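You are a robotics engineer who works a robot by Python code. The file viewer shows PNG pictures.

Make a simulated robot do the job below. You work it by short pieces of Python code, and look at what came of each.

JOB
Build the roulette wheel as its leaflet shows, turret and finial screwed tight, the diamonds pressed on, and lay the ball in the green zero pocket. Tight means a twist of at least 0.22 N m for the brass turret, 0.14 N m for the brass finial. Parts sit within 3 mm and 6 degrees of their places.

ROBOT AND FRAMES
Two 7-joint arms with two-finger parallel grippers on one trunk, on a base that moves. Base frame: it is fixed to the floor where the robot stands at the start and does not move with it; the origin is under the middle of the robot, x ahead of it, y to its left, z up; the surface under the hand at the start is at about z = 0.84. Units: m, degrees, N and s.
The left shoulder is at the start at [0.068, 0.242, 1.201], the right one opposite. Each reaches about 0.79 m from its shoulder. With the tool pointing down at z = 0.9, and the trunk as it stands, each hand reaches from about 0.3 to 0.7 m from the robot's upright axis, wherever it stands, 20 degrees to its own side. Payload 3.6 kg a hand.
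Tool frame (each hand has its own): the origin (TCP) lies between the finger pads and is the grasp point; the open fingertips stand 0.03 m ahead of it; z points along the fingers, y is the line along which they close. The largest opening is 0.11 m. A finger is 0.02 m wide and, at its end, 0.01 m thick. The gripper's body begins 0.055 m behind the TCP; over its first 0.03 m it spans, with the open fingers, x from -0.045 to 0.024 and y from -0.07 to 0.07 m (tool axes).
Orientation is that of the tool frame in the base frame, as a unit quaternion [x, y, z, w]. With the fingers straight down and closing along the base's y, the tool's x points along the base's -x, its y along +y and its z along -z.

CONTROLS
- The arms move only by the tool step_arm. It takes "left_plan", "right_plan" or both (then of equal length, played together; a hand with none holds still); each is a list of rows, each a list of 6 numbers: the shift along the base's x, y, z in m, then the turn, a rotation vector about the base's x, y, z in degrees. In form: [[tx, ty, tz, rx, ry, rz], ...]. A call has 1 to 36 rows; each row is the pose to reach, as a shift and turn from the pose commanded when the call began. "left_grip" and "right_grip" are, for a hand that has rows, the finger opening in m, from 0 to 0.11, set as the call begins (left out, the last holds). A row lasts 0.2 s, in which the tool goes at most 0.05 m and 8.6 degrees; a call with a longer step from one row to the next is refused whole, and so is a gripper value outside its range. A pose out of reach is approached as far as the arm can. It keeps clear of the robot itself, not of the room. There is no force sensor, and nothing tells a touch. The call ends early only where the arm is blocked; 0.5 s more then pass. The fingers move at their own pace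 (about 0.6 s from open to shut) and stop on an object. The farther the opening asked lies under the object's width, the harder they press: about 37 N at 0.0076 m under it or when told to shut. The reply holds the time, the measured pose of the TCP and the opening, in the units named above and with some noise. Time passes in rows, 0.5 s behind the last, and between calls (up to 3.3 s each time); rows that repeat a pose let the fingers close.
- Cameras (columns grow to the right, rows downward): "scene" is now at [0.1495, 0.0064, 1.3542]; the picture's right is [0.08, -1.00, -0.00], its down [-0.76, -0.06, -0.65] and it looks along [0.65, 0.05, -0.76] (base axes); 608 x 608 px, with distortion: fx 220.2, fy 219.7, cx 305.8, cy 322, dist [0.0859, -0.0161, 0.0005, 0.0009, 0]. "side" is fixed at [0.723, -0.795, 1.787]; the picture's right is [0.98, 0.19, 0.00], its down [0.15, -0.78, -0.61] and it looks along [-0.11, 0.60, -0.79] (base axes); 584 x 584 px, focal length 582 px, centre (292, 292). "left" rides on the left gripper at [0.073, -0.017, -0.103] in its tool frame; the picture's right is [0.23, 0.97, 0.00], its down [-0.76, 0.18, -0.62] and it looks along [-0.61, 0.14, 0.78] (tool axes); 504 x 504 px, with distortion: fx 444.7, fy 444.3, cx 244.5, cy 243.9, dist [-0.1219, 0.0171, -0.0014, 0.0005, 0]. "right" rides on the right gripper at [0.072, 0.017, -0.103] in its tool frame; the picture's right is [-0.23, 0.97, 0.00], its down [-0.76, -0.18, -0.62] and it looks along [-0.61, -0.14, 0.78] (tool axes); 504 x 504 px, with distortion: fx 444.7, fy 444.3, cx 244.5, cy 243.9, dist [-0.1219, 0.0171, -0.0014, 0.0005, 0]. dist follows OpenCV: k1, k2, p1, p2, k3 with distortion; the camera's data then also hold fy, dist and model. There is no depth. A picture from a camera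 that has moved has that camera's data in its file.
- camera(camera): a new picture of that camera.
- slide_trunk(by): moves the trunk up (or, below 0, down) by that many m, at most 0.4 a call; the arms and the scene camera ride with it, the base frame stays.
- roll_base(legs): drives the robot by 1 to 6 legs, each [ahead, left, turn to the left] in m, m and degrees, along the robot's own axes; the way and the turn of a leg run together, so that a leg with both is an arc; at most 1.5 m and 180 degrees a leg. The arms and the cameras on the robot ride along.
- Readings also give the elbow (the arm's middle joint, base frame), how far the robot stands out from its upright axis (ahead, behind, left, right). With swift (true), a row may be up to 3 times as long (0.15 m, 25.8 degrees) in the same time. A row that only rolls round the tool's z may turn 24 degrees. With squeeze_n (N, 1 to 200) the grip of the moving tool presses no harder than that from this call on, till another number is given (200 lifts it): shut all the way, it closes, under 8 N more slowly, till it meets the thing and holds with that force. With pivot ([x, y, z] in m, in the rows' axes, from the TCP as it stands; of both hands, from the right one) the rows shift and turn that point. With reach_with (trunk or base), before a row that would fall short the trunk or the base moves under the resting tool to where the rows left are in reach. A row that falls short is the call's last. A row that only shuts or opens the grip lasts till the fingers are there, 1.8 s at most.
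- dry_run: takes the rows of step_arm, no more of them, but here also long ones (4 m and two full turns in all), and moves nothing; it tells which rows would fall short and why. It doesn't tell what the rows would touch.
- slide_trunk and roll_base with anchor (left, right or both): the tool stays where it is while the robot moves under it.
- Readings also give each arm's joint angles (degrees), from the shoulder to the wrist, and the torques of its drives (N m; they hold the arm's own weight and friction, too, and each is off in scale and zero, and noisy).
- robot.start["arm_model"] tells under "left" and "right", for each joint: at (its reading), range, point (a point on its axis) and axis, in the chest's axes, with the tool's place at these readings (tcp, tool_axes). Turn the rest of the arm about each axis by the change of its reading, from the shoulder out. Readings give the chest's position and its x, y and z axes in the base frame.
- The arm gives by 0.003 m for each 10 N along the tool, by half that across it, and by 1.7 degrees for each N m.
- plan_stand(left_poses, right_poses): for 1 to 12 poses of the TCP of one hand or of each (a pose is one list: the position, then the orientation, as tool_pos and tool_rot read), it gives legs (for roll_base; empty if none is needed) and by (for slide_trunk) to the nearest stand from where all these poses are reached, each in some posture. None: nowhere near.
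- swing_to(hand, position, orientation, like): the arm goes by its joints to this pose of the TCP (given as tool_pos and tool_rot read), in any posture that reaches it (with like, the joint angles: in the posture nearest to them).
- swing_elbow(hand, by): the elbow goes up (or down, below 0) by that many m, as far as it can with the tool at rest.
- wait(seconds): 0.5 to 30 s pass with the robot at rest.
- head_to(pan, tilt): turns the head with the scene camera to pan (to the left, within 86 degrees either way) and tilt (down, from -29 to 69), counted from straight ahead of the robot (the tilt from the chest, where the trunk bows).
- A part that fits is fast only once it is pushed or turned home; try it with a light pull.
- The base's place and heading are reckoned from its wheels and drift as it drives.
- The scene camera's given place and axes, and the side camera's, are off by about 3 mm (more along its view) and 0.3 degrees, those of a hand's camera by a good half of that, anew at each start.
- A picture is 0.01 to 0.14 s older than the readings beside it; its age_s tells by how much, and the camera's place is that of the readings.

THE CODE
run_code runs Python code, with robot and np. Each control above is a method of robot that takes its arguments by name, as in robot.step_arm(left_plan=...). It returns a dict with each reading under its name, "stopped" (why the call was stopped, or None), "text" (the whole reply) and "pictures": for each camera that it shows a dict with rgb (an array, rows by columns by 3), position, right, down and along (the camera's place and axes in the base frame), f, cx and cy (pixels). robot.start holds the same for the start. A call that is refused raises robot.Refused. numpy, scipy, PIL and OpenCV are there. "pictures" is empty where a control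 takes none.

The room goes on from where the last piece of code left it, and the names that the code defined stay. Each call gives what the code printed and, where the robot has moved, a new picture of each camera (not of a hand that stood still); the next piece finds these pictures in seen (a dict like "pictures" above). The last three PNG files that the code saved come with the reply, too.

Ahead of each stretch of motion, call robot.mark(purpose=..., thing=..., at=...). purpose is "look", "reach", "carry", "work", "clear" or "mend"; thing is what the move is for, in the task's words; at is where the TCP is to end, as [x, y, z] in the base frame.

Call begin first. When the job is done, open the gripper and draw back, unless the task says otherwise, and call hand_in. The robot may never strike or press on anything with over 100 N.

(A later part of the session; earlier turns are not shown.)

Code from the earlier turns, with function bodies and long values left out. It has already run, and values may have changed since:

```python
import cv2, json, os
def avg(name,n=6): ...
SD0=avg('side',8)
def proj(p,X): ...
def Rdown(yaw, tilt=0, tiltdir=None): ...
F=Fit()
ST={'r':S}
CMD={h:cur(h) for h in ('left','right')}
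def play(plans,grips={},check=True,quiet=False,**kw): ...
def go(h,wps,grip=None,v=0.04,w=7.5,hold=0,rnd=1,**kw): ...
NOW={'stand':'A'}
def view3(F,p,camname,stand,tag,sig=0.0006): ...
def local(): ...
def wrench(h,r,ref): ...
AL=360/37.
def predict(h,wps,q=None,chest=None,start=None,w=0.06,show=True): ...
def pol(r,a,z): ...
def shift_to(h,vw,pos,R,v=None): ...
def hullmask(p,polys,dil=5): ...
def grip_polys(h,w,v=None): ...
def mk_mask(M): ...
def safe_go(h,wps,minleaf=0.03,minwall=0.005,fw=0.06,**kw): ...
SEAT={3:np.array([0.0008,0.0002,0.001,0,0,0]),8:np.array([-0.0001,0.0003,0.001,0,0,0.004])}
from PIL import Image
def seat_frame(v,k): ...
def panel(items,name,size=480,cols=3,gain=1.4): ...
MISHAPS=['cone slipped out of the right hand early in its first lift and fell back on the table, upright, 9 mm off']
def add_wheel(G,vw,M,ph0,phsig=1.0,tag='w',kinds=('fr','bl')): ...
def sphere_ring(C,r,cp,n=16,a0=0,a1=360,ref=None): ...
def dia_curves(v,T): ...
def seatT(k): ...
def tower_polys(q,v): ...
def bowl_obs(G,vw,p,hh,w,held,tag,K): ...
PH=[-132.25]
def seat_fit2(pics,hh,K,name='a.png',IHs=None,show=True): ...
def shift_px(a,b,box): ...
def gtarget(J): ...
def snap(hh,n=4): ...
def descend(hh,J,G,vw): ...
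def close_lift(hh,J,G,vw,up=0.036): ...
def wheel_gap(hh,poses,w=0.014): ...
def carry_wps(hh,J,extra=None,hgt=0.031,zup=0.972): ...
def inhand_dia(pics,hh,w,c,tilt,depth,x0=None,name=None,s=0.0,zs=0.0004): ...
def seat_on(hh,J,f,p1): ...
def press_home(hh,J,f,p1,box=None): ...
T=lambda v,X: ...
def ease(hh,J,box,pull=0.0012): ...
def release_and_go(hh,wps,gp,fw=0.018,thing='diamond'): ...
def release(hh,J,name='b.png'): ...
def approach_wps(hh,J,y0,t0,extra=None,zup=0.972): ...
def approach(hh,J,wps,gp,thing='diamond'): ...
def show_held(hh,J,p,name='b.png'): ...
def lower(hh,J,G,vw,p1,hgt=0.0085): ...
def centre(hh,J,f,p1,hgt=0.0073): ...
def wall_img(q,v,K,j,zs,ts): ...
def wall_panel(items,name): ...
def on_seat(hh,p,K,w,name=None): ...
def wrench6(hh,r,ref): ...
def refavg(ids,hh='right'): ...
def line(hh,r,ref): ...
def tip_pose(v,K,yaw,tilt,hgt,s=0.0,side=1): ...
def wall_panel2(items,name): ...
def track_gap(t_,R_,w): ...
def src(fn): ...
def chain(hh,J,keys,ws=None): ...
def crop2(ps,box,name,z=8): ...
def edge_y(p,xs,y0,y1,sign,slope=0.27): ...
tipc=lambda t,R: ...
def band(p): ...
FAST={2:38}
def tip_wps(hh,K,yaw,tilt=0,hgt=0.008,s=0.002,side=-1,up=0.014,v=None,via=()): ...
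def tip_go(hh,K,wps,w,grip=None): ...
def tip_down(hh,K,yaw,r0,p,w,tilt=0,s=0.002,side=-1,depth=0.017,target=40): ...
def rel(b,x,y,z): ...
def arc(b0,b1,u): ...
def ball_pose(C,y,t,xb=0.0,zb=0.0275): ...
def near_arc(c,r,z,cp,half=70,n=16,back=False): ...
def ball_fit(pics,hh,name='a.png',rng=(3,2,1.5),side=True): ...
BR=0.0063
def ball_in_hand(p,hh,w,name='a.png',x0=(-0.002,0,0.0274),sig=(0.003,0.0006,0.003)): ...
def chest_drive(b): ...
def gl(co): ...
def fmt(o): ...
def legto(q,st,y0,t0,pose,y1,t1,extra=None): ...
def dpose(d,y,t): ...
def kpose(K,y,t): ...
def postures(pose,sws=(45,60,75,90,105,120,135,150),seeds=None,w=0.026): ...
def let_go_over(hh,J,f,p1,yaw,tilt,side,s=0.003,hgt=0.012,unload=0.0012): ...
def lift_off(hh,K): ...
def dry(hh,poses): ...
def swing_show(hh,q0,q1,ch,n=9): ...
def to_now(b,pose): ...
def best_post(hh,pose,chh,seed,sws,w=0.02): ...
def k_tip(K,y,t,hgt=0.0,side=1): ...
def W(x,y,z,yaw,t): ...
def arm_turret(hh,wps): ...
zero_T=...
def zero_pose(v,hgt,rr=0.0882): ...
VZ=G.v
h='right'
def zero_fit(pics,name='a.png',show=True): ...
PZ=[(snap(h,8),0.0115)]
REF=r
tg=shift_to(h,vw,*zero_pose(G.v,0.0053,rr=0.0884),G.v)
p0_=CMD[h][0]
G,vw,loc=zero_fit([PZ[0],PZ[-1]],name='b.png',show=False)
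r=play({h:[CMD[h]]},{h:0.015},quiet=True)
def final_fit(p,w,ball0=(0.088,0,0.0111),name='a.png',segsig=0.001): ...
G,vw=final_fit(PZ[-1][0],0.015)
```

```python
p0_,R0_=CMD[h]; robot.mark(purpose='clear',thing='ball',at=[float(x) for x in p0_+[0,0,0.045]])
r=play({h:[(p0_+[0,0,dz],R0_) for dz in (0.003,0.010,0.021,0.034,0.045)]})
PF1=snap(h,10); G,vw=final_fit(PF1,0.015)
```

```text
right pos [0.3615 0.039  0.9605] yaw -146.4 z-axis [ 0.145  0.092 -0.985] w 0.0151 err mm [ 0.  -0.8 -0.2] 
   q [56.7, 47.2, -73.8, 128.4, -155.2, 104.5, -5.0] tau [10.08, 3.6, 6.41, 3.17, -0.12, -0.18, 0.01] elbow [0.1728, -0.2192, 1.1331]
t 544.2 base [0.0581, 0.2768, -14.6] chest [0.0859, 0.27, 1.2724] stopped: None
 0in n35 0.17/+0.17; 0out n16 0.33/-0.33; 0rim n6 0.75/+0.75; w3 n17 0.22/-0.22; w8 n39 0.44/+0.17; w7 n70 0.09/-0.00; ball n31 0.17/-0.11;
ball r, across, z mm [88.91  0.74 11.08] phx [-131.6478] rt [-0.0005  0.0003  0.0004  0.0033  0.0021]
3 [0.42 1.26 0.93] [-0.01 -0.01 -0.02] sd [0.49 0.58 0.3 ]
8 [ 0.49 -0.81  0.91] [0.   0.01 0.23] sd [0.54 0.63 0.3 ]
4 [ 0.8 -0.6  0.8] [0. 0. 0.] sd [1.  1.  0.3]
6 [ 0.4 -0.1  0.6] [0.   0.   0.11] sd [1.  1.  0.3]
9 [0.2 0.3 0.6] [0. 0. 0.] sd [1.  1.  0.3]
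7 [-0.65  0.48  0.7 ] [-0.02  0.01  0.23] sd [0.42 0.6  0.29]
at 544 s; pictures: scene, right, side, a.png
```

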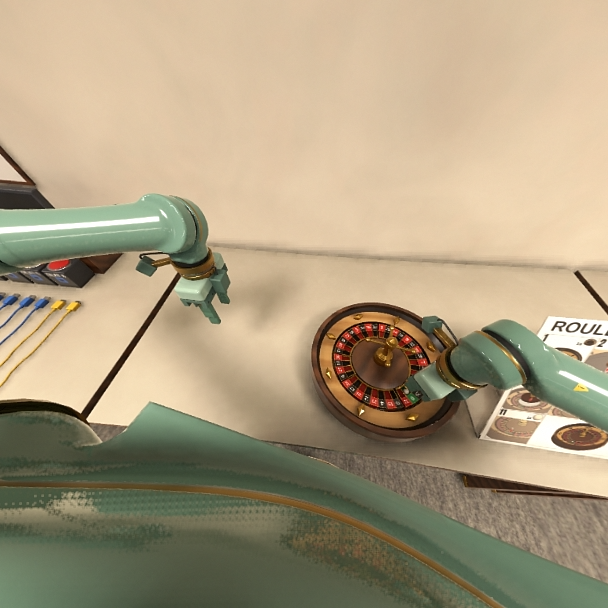

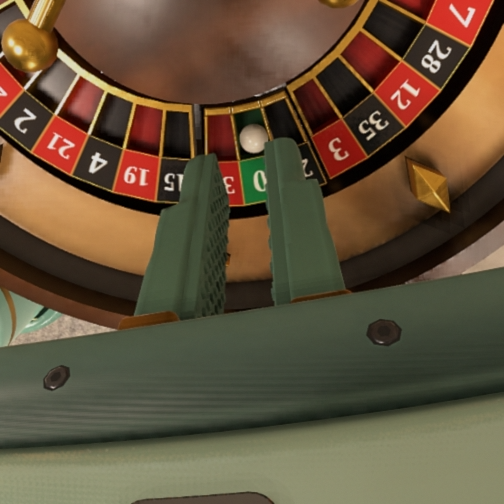

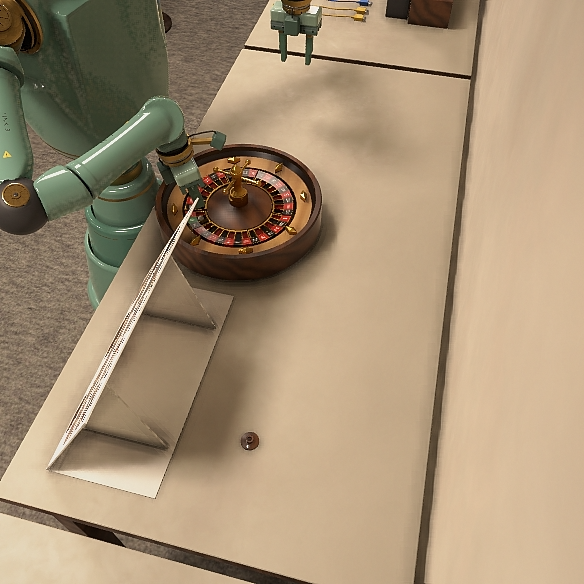

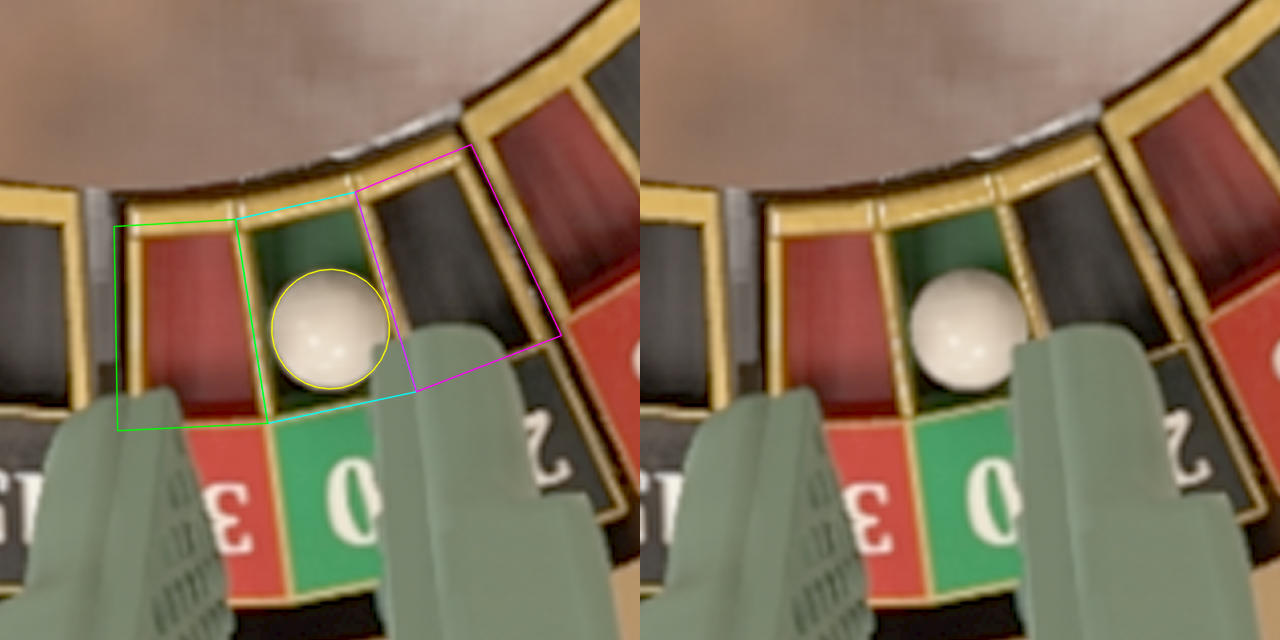

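```python
wps=[(CMD[h][0]+[-0.005,-0.006,0.05],Rdown(-150,-8,-150)),W(0.345,-0.005,1.15,-160,-3)]
robot.mark(purpose='clear',thing='ball',at=[float(x) for x in wps[-1][0]])
r=safe_go(h,wps,fw=0.05,v=0.04,grip=0.05)
PS=avg('scene',12); SD13=avg('side',12); PRF=avg('right',8); PLF=avg('left',8)
a_=cv2.resize(PS['rgb'][285:455,295:475],None,fx=4.4,fy=4.4,interpolation=cv2.INTER_CUBIC); b_=cv2.resize(SD13['rgb'][125:295,150:330],None,fx=4.4,fy=4.4,interpolation=cv2.INTER_CUBIC)
Image.fromarray((255*(np.hstack([a_,b_])/255.)**0.8).astype(np.uint8)).save('a.png')
```

```text
model: leaf 0.079 wall 0.433 low 0.141 margin 9 j5 [  84.   51.  -63.  131. -135.  135.   -6.]
right pos [ 0.3455 -0.005   1.149 ] yaw -160.0 z-axis [ 0.047  0.022 -0.999] w 0.0501 err mm [ 0.5  0.  -1. ] 
   q [84.7, 51.4, -63.8, 131.1, -134.0, 133.9, -5.3] tau [10.64, 1.36, 6.18, -0.64, -0.23, -0.19, -0.04] elbow [0.192, -0.2445, 1.2501]
t 546.2 base [0.0581, 0.2768, -14.6] chest [0.0859, 0.2699, 1.2723] stopped: None
at 546 s; pictures: scene, right, side, a.png
```

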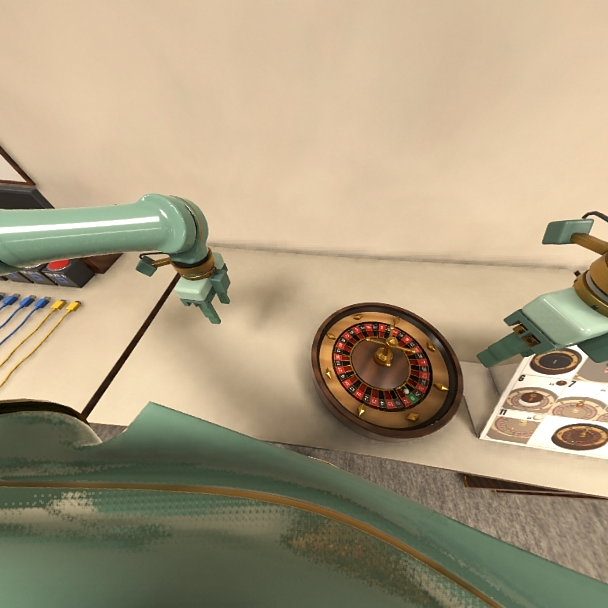

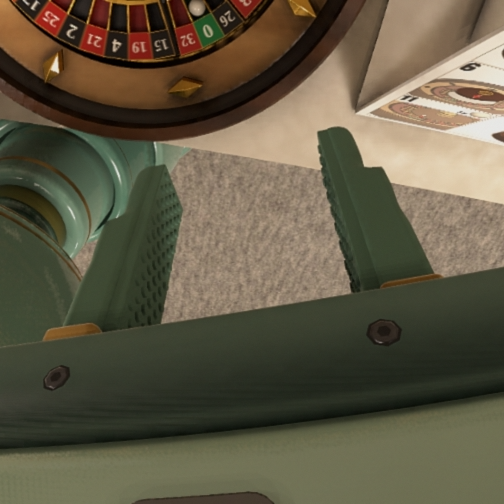

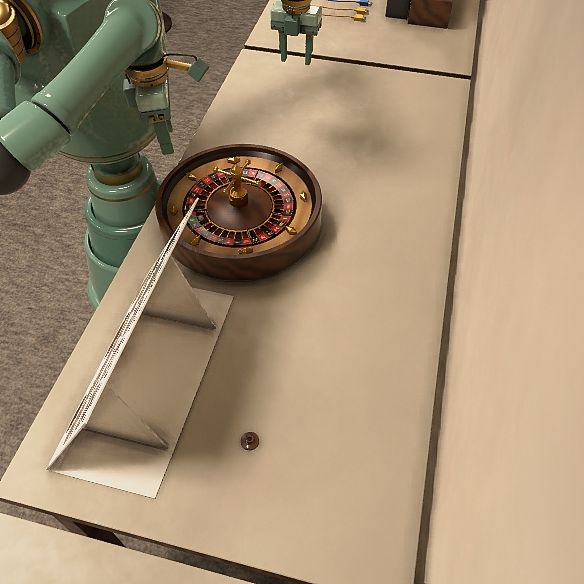

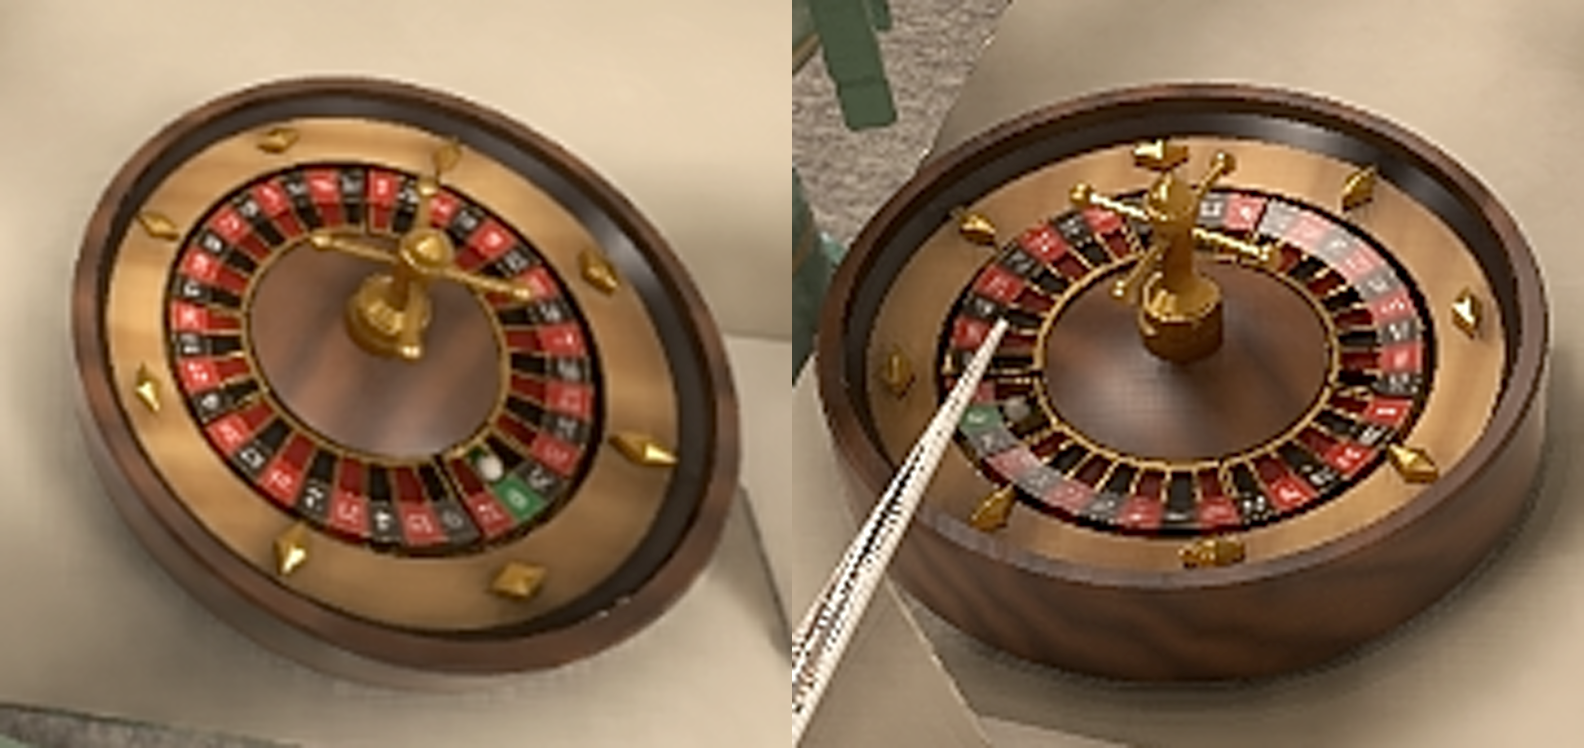

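```python
a0=SD0['rgb'].astype(float); a1=SD13['rgb'].astype(float)
Image.fromarray(np.hstack([a0,a1,np.clip(np.abs(a0-a1)*3,0,255)]).astype(np.uint8)).save('a.png')
for nm,box in (('leaflet',(40,400,170,505)),('bowl front',(200,252,310,285)),('cables',(345,0,460,30))): print(nm,shift_px(SD0,SD13,box))
G,vw=seat_fit2([(PRF,0.05,None)],'right',4,name=None,show=False); q=vw(G.v)
panel([(q,dia_curves(G.v,seatT(k))[1:2],seat_frame(G.v,k)[0]+[0,0,0.004],0.025) for k in (3,4,5)]+[(q,[sphere_ring(zero_T(G.v,np.array([[0.0889,0.0007,0.0111]]))[0],BR,q['position'])],zero_T(G.v,np.array([[0.095,0,0.0111]]))[0],0.025)],'b.png',size=400,cols=4,gain=1.7)
print(FAST); print(*MISHAPS,sep='\n')
```

```text
leaflet [ 0.01 -0.  ]
bowl front [-2.4  -0.58]
cables [-0.03  0.01]
{2: 38, 1: 38.9, 0: 42.5, 7: 42.2, 6: 38.8, 5: 41.1, 4: 44.2, 3: 38.8}
cone slipped out of the right hand early in its first lift and fell back on the table, upright, 9 mm off
turret slipped out of the right hand in its first lift, stayed upright on the table about 1 cm off
first diamond: my own test pull (about 8 N) lifted it 2 mm up its pin; pressed back
fourth diamond: test pull (about 3 N) lifted it 1.5 mm; gripped and pressed again
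an open finger rested on the ball track at that diamond with about 13 N
test pull lifted the diamond on seat 2 by 1.5 mm on its pin after a 13 N press
second test pull lifted the diamond on seat 2 by 1.3 mm after a 20 N press
the first fingertip press on seat 3 ended in a blocked stop (nothing moved)
at 546 s; pictures: a.png, b.png
```

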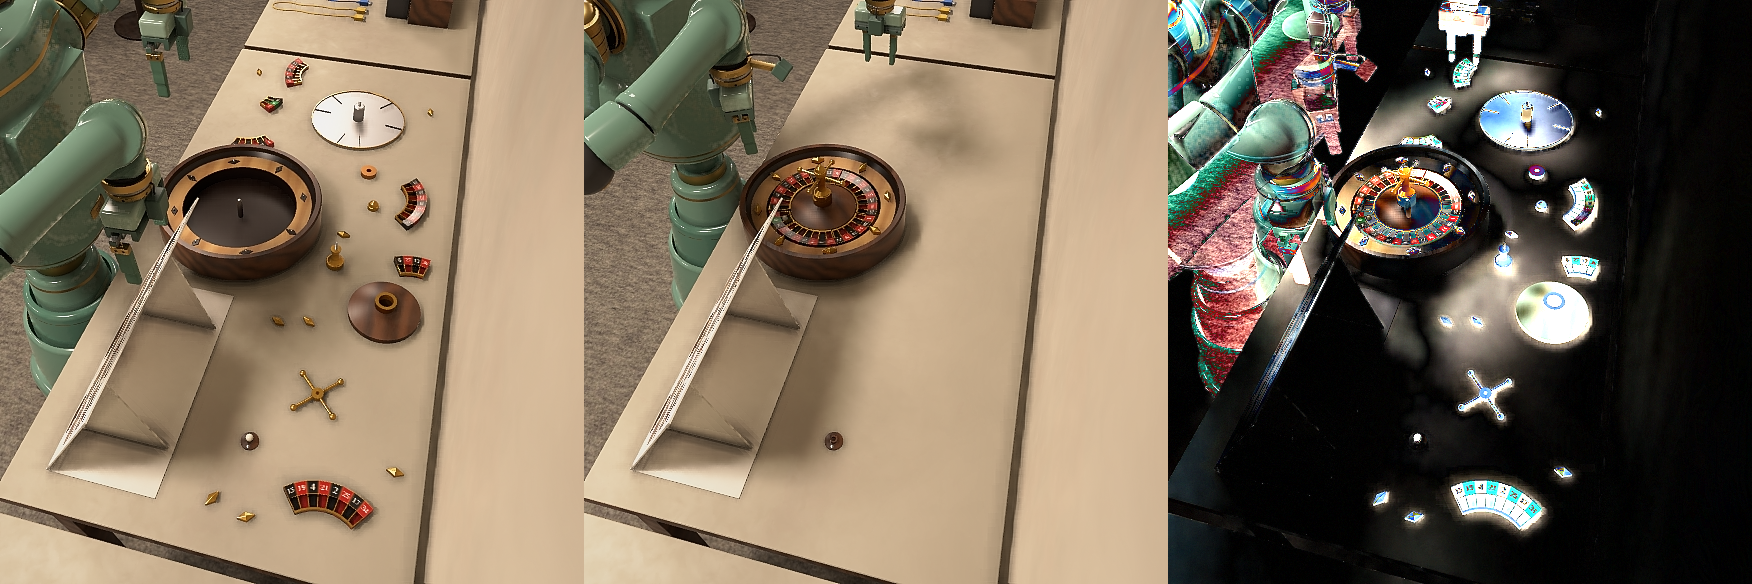

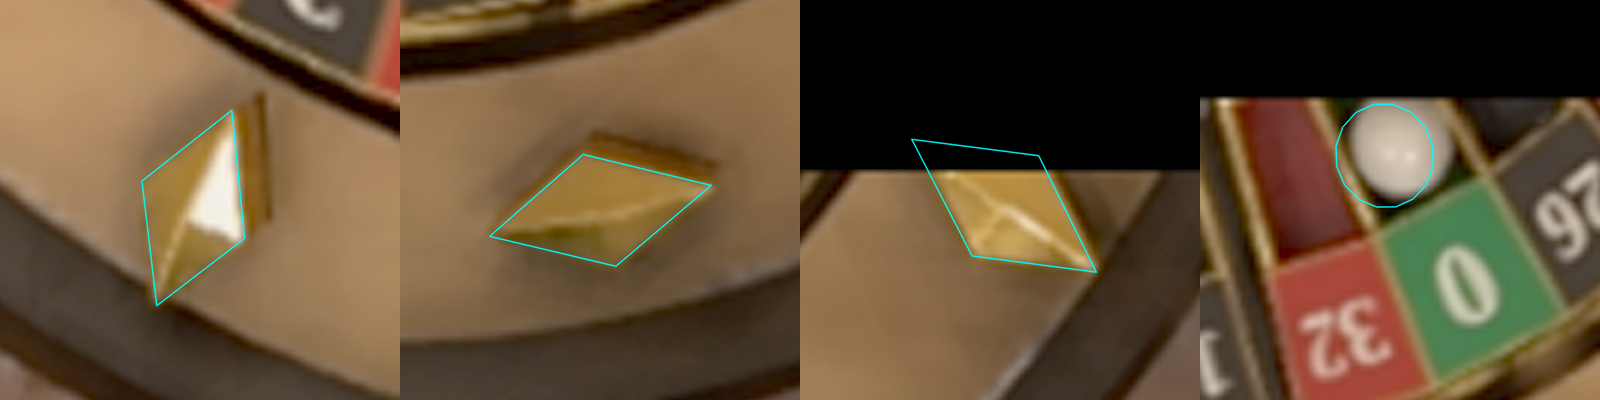

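Request:
hand_in()

```text
Handed in.
```

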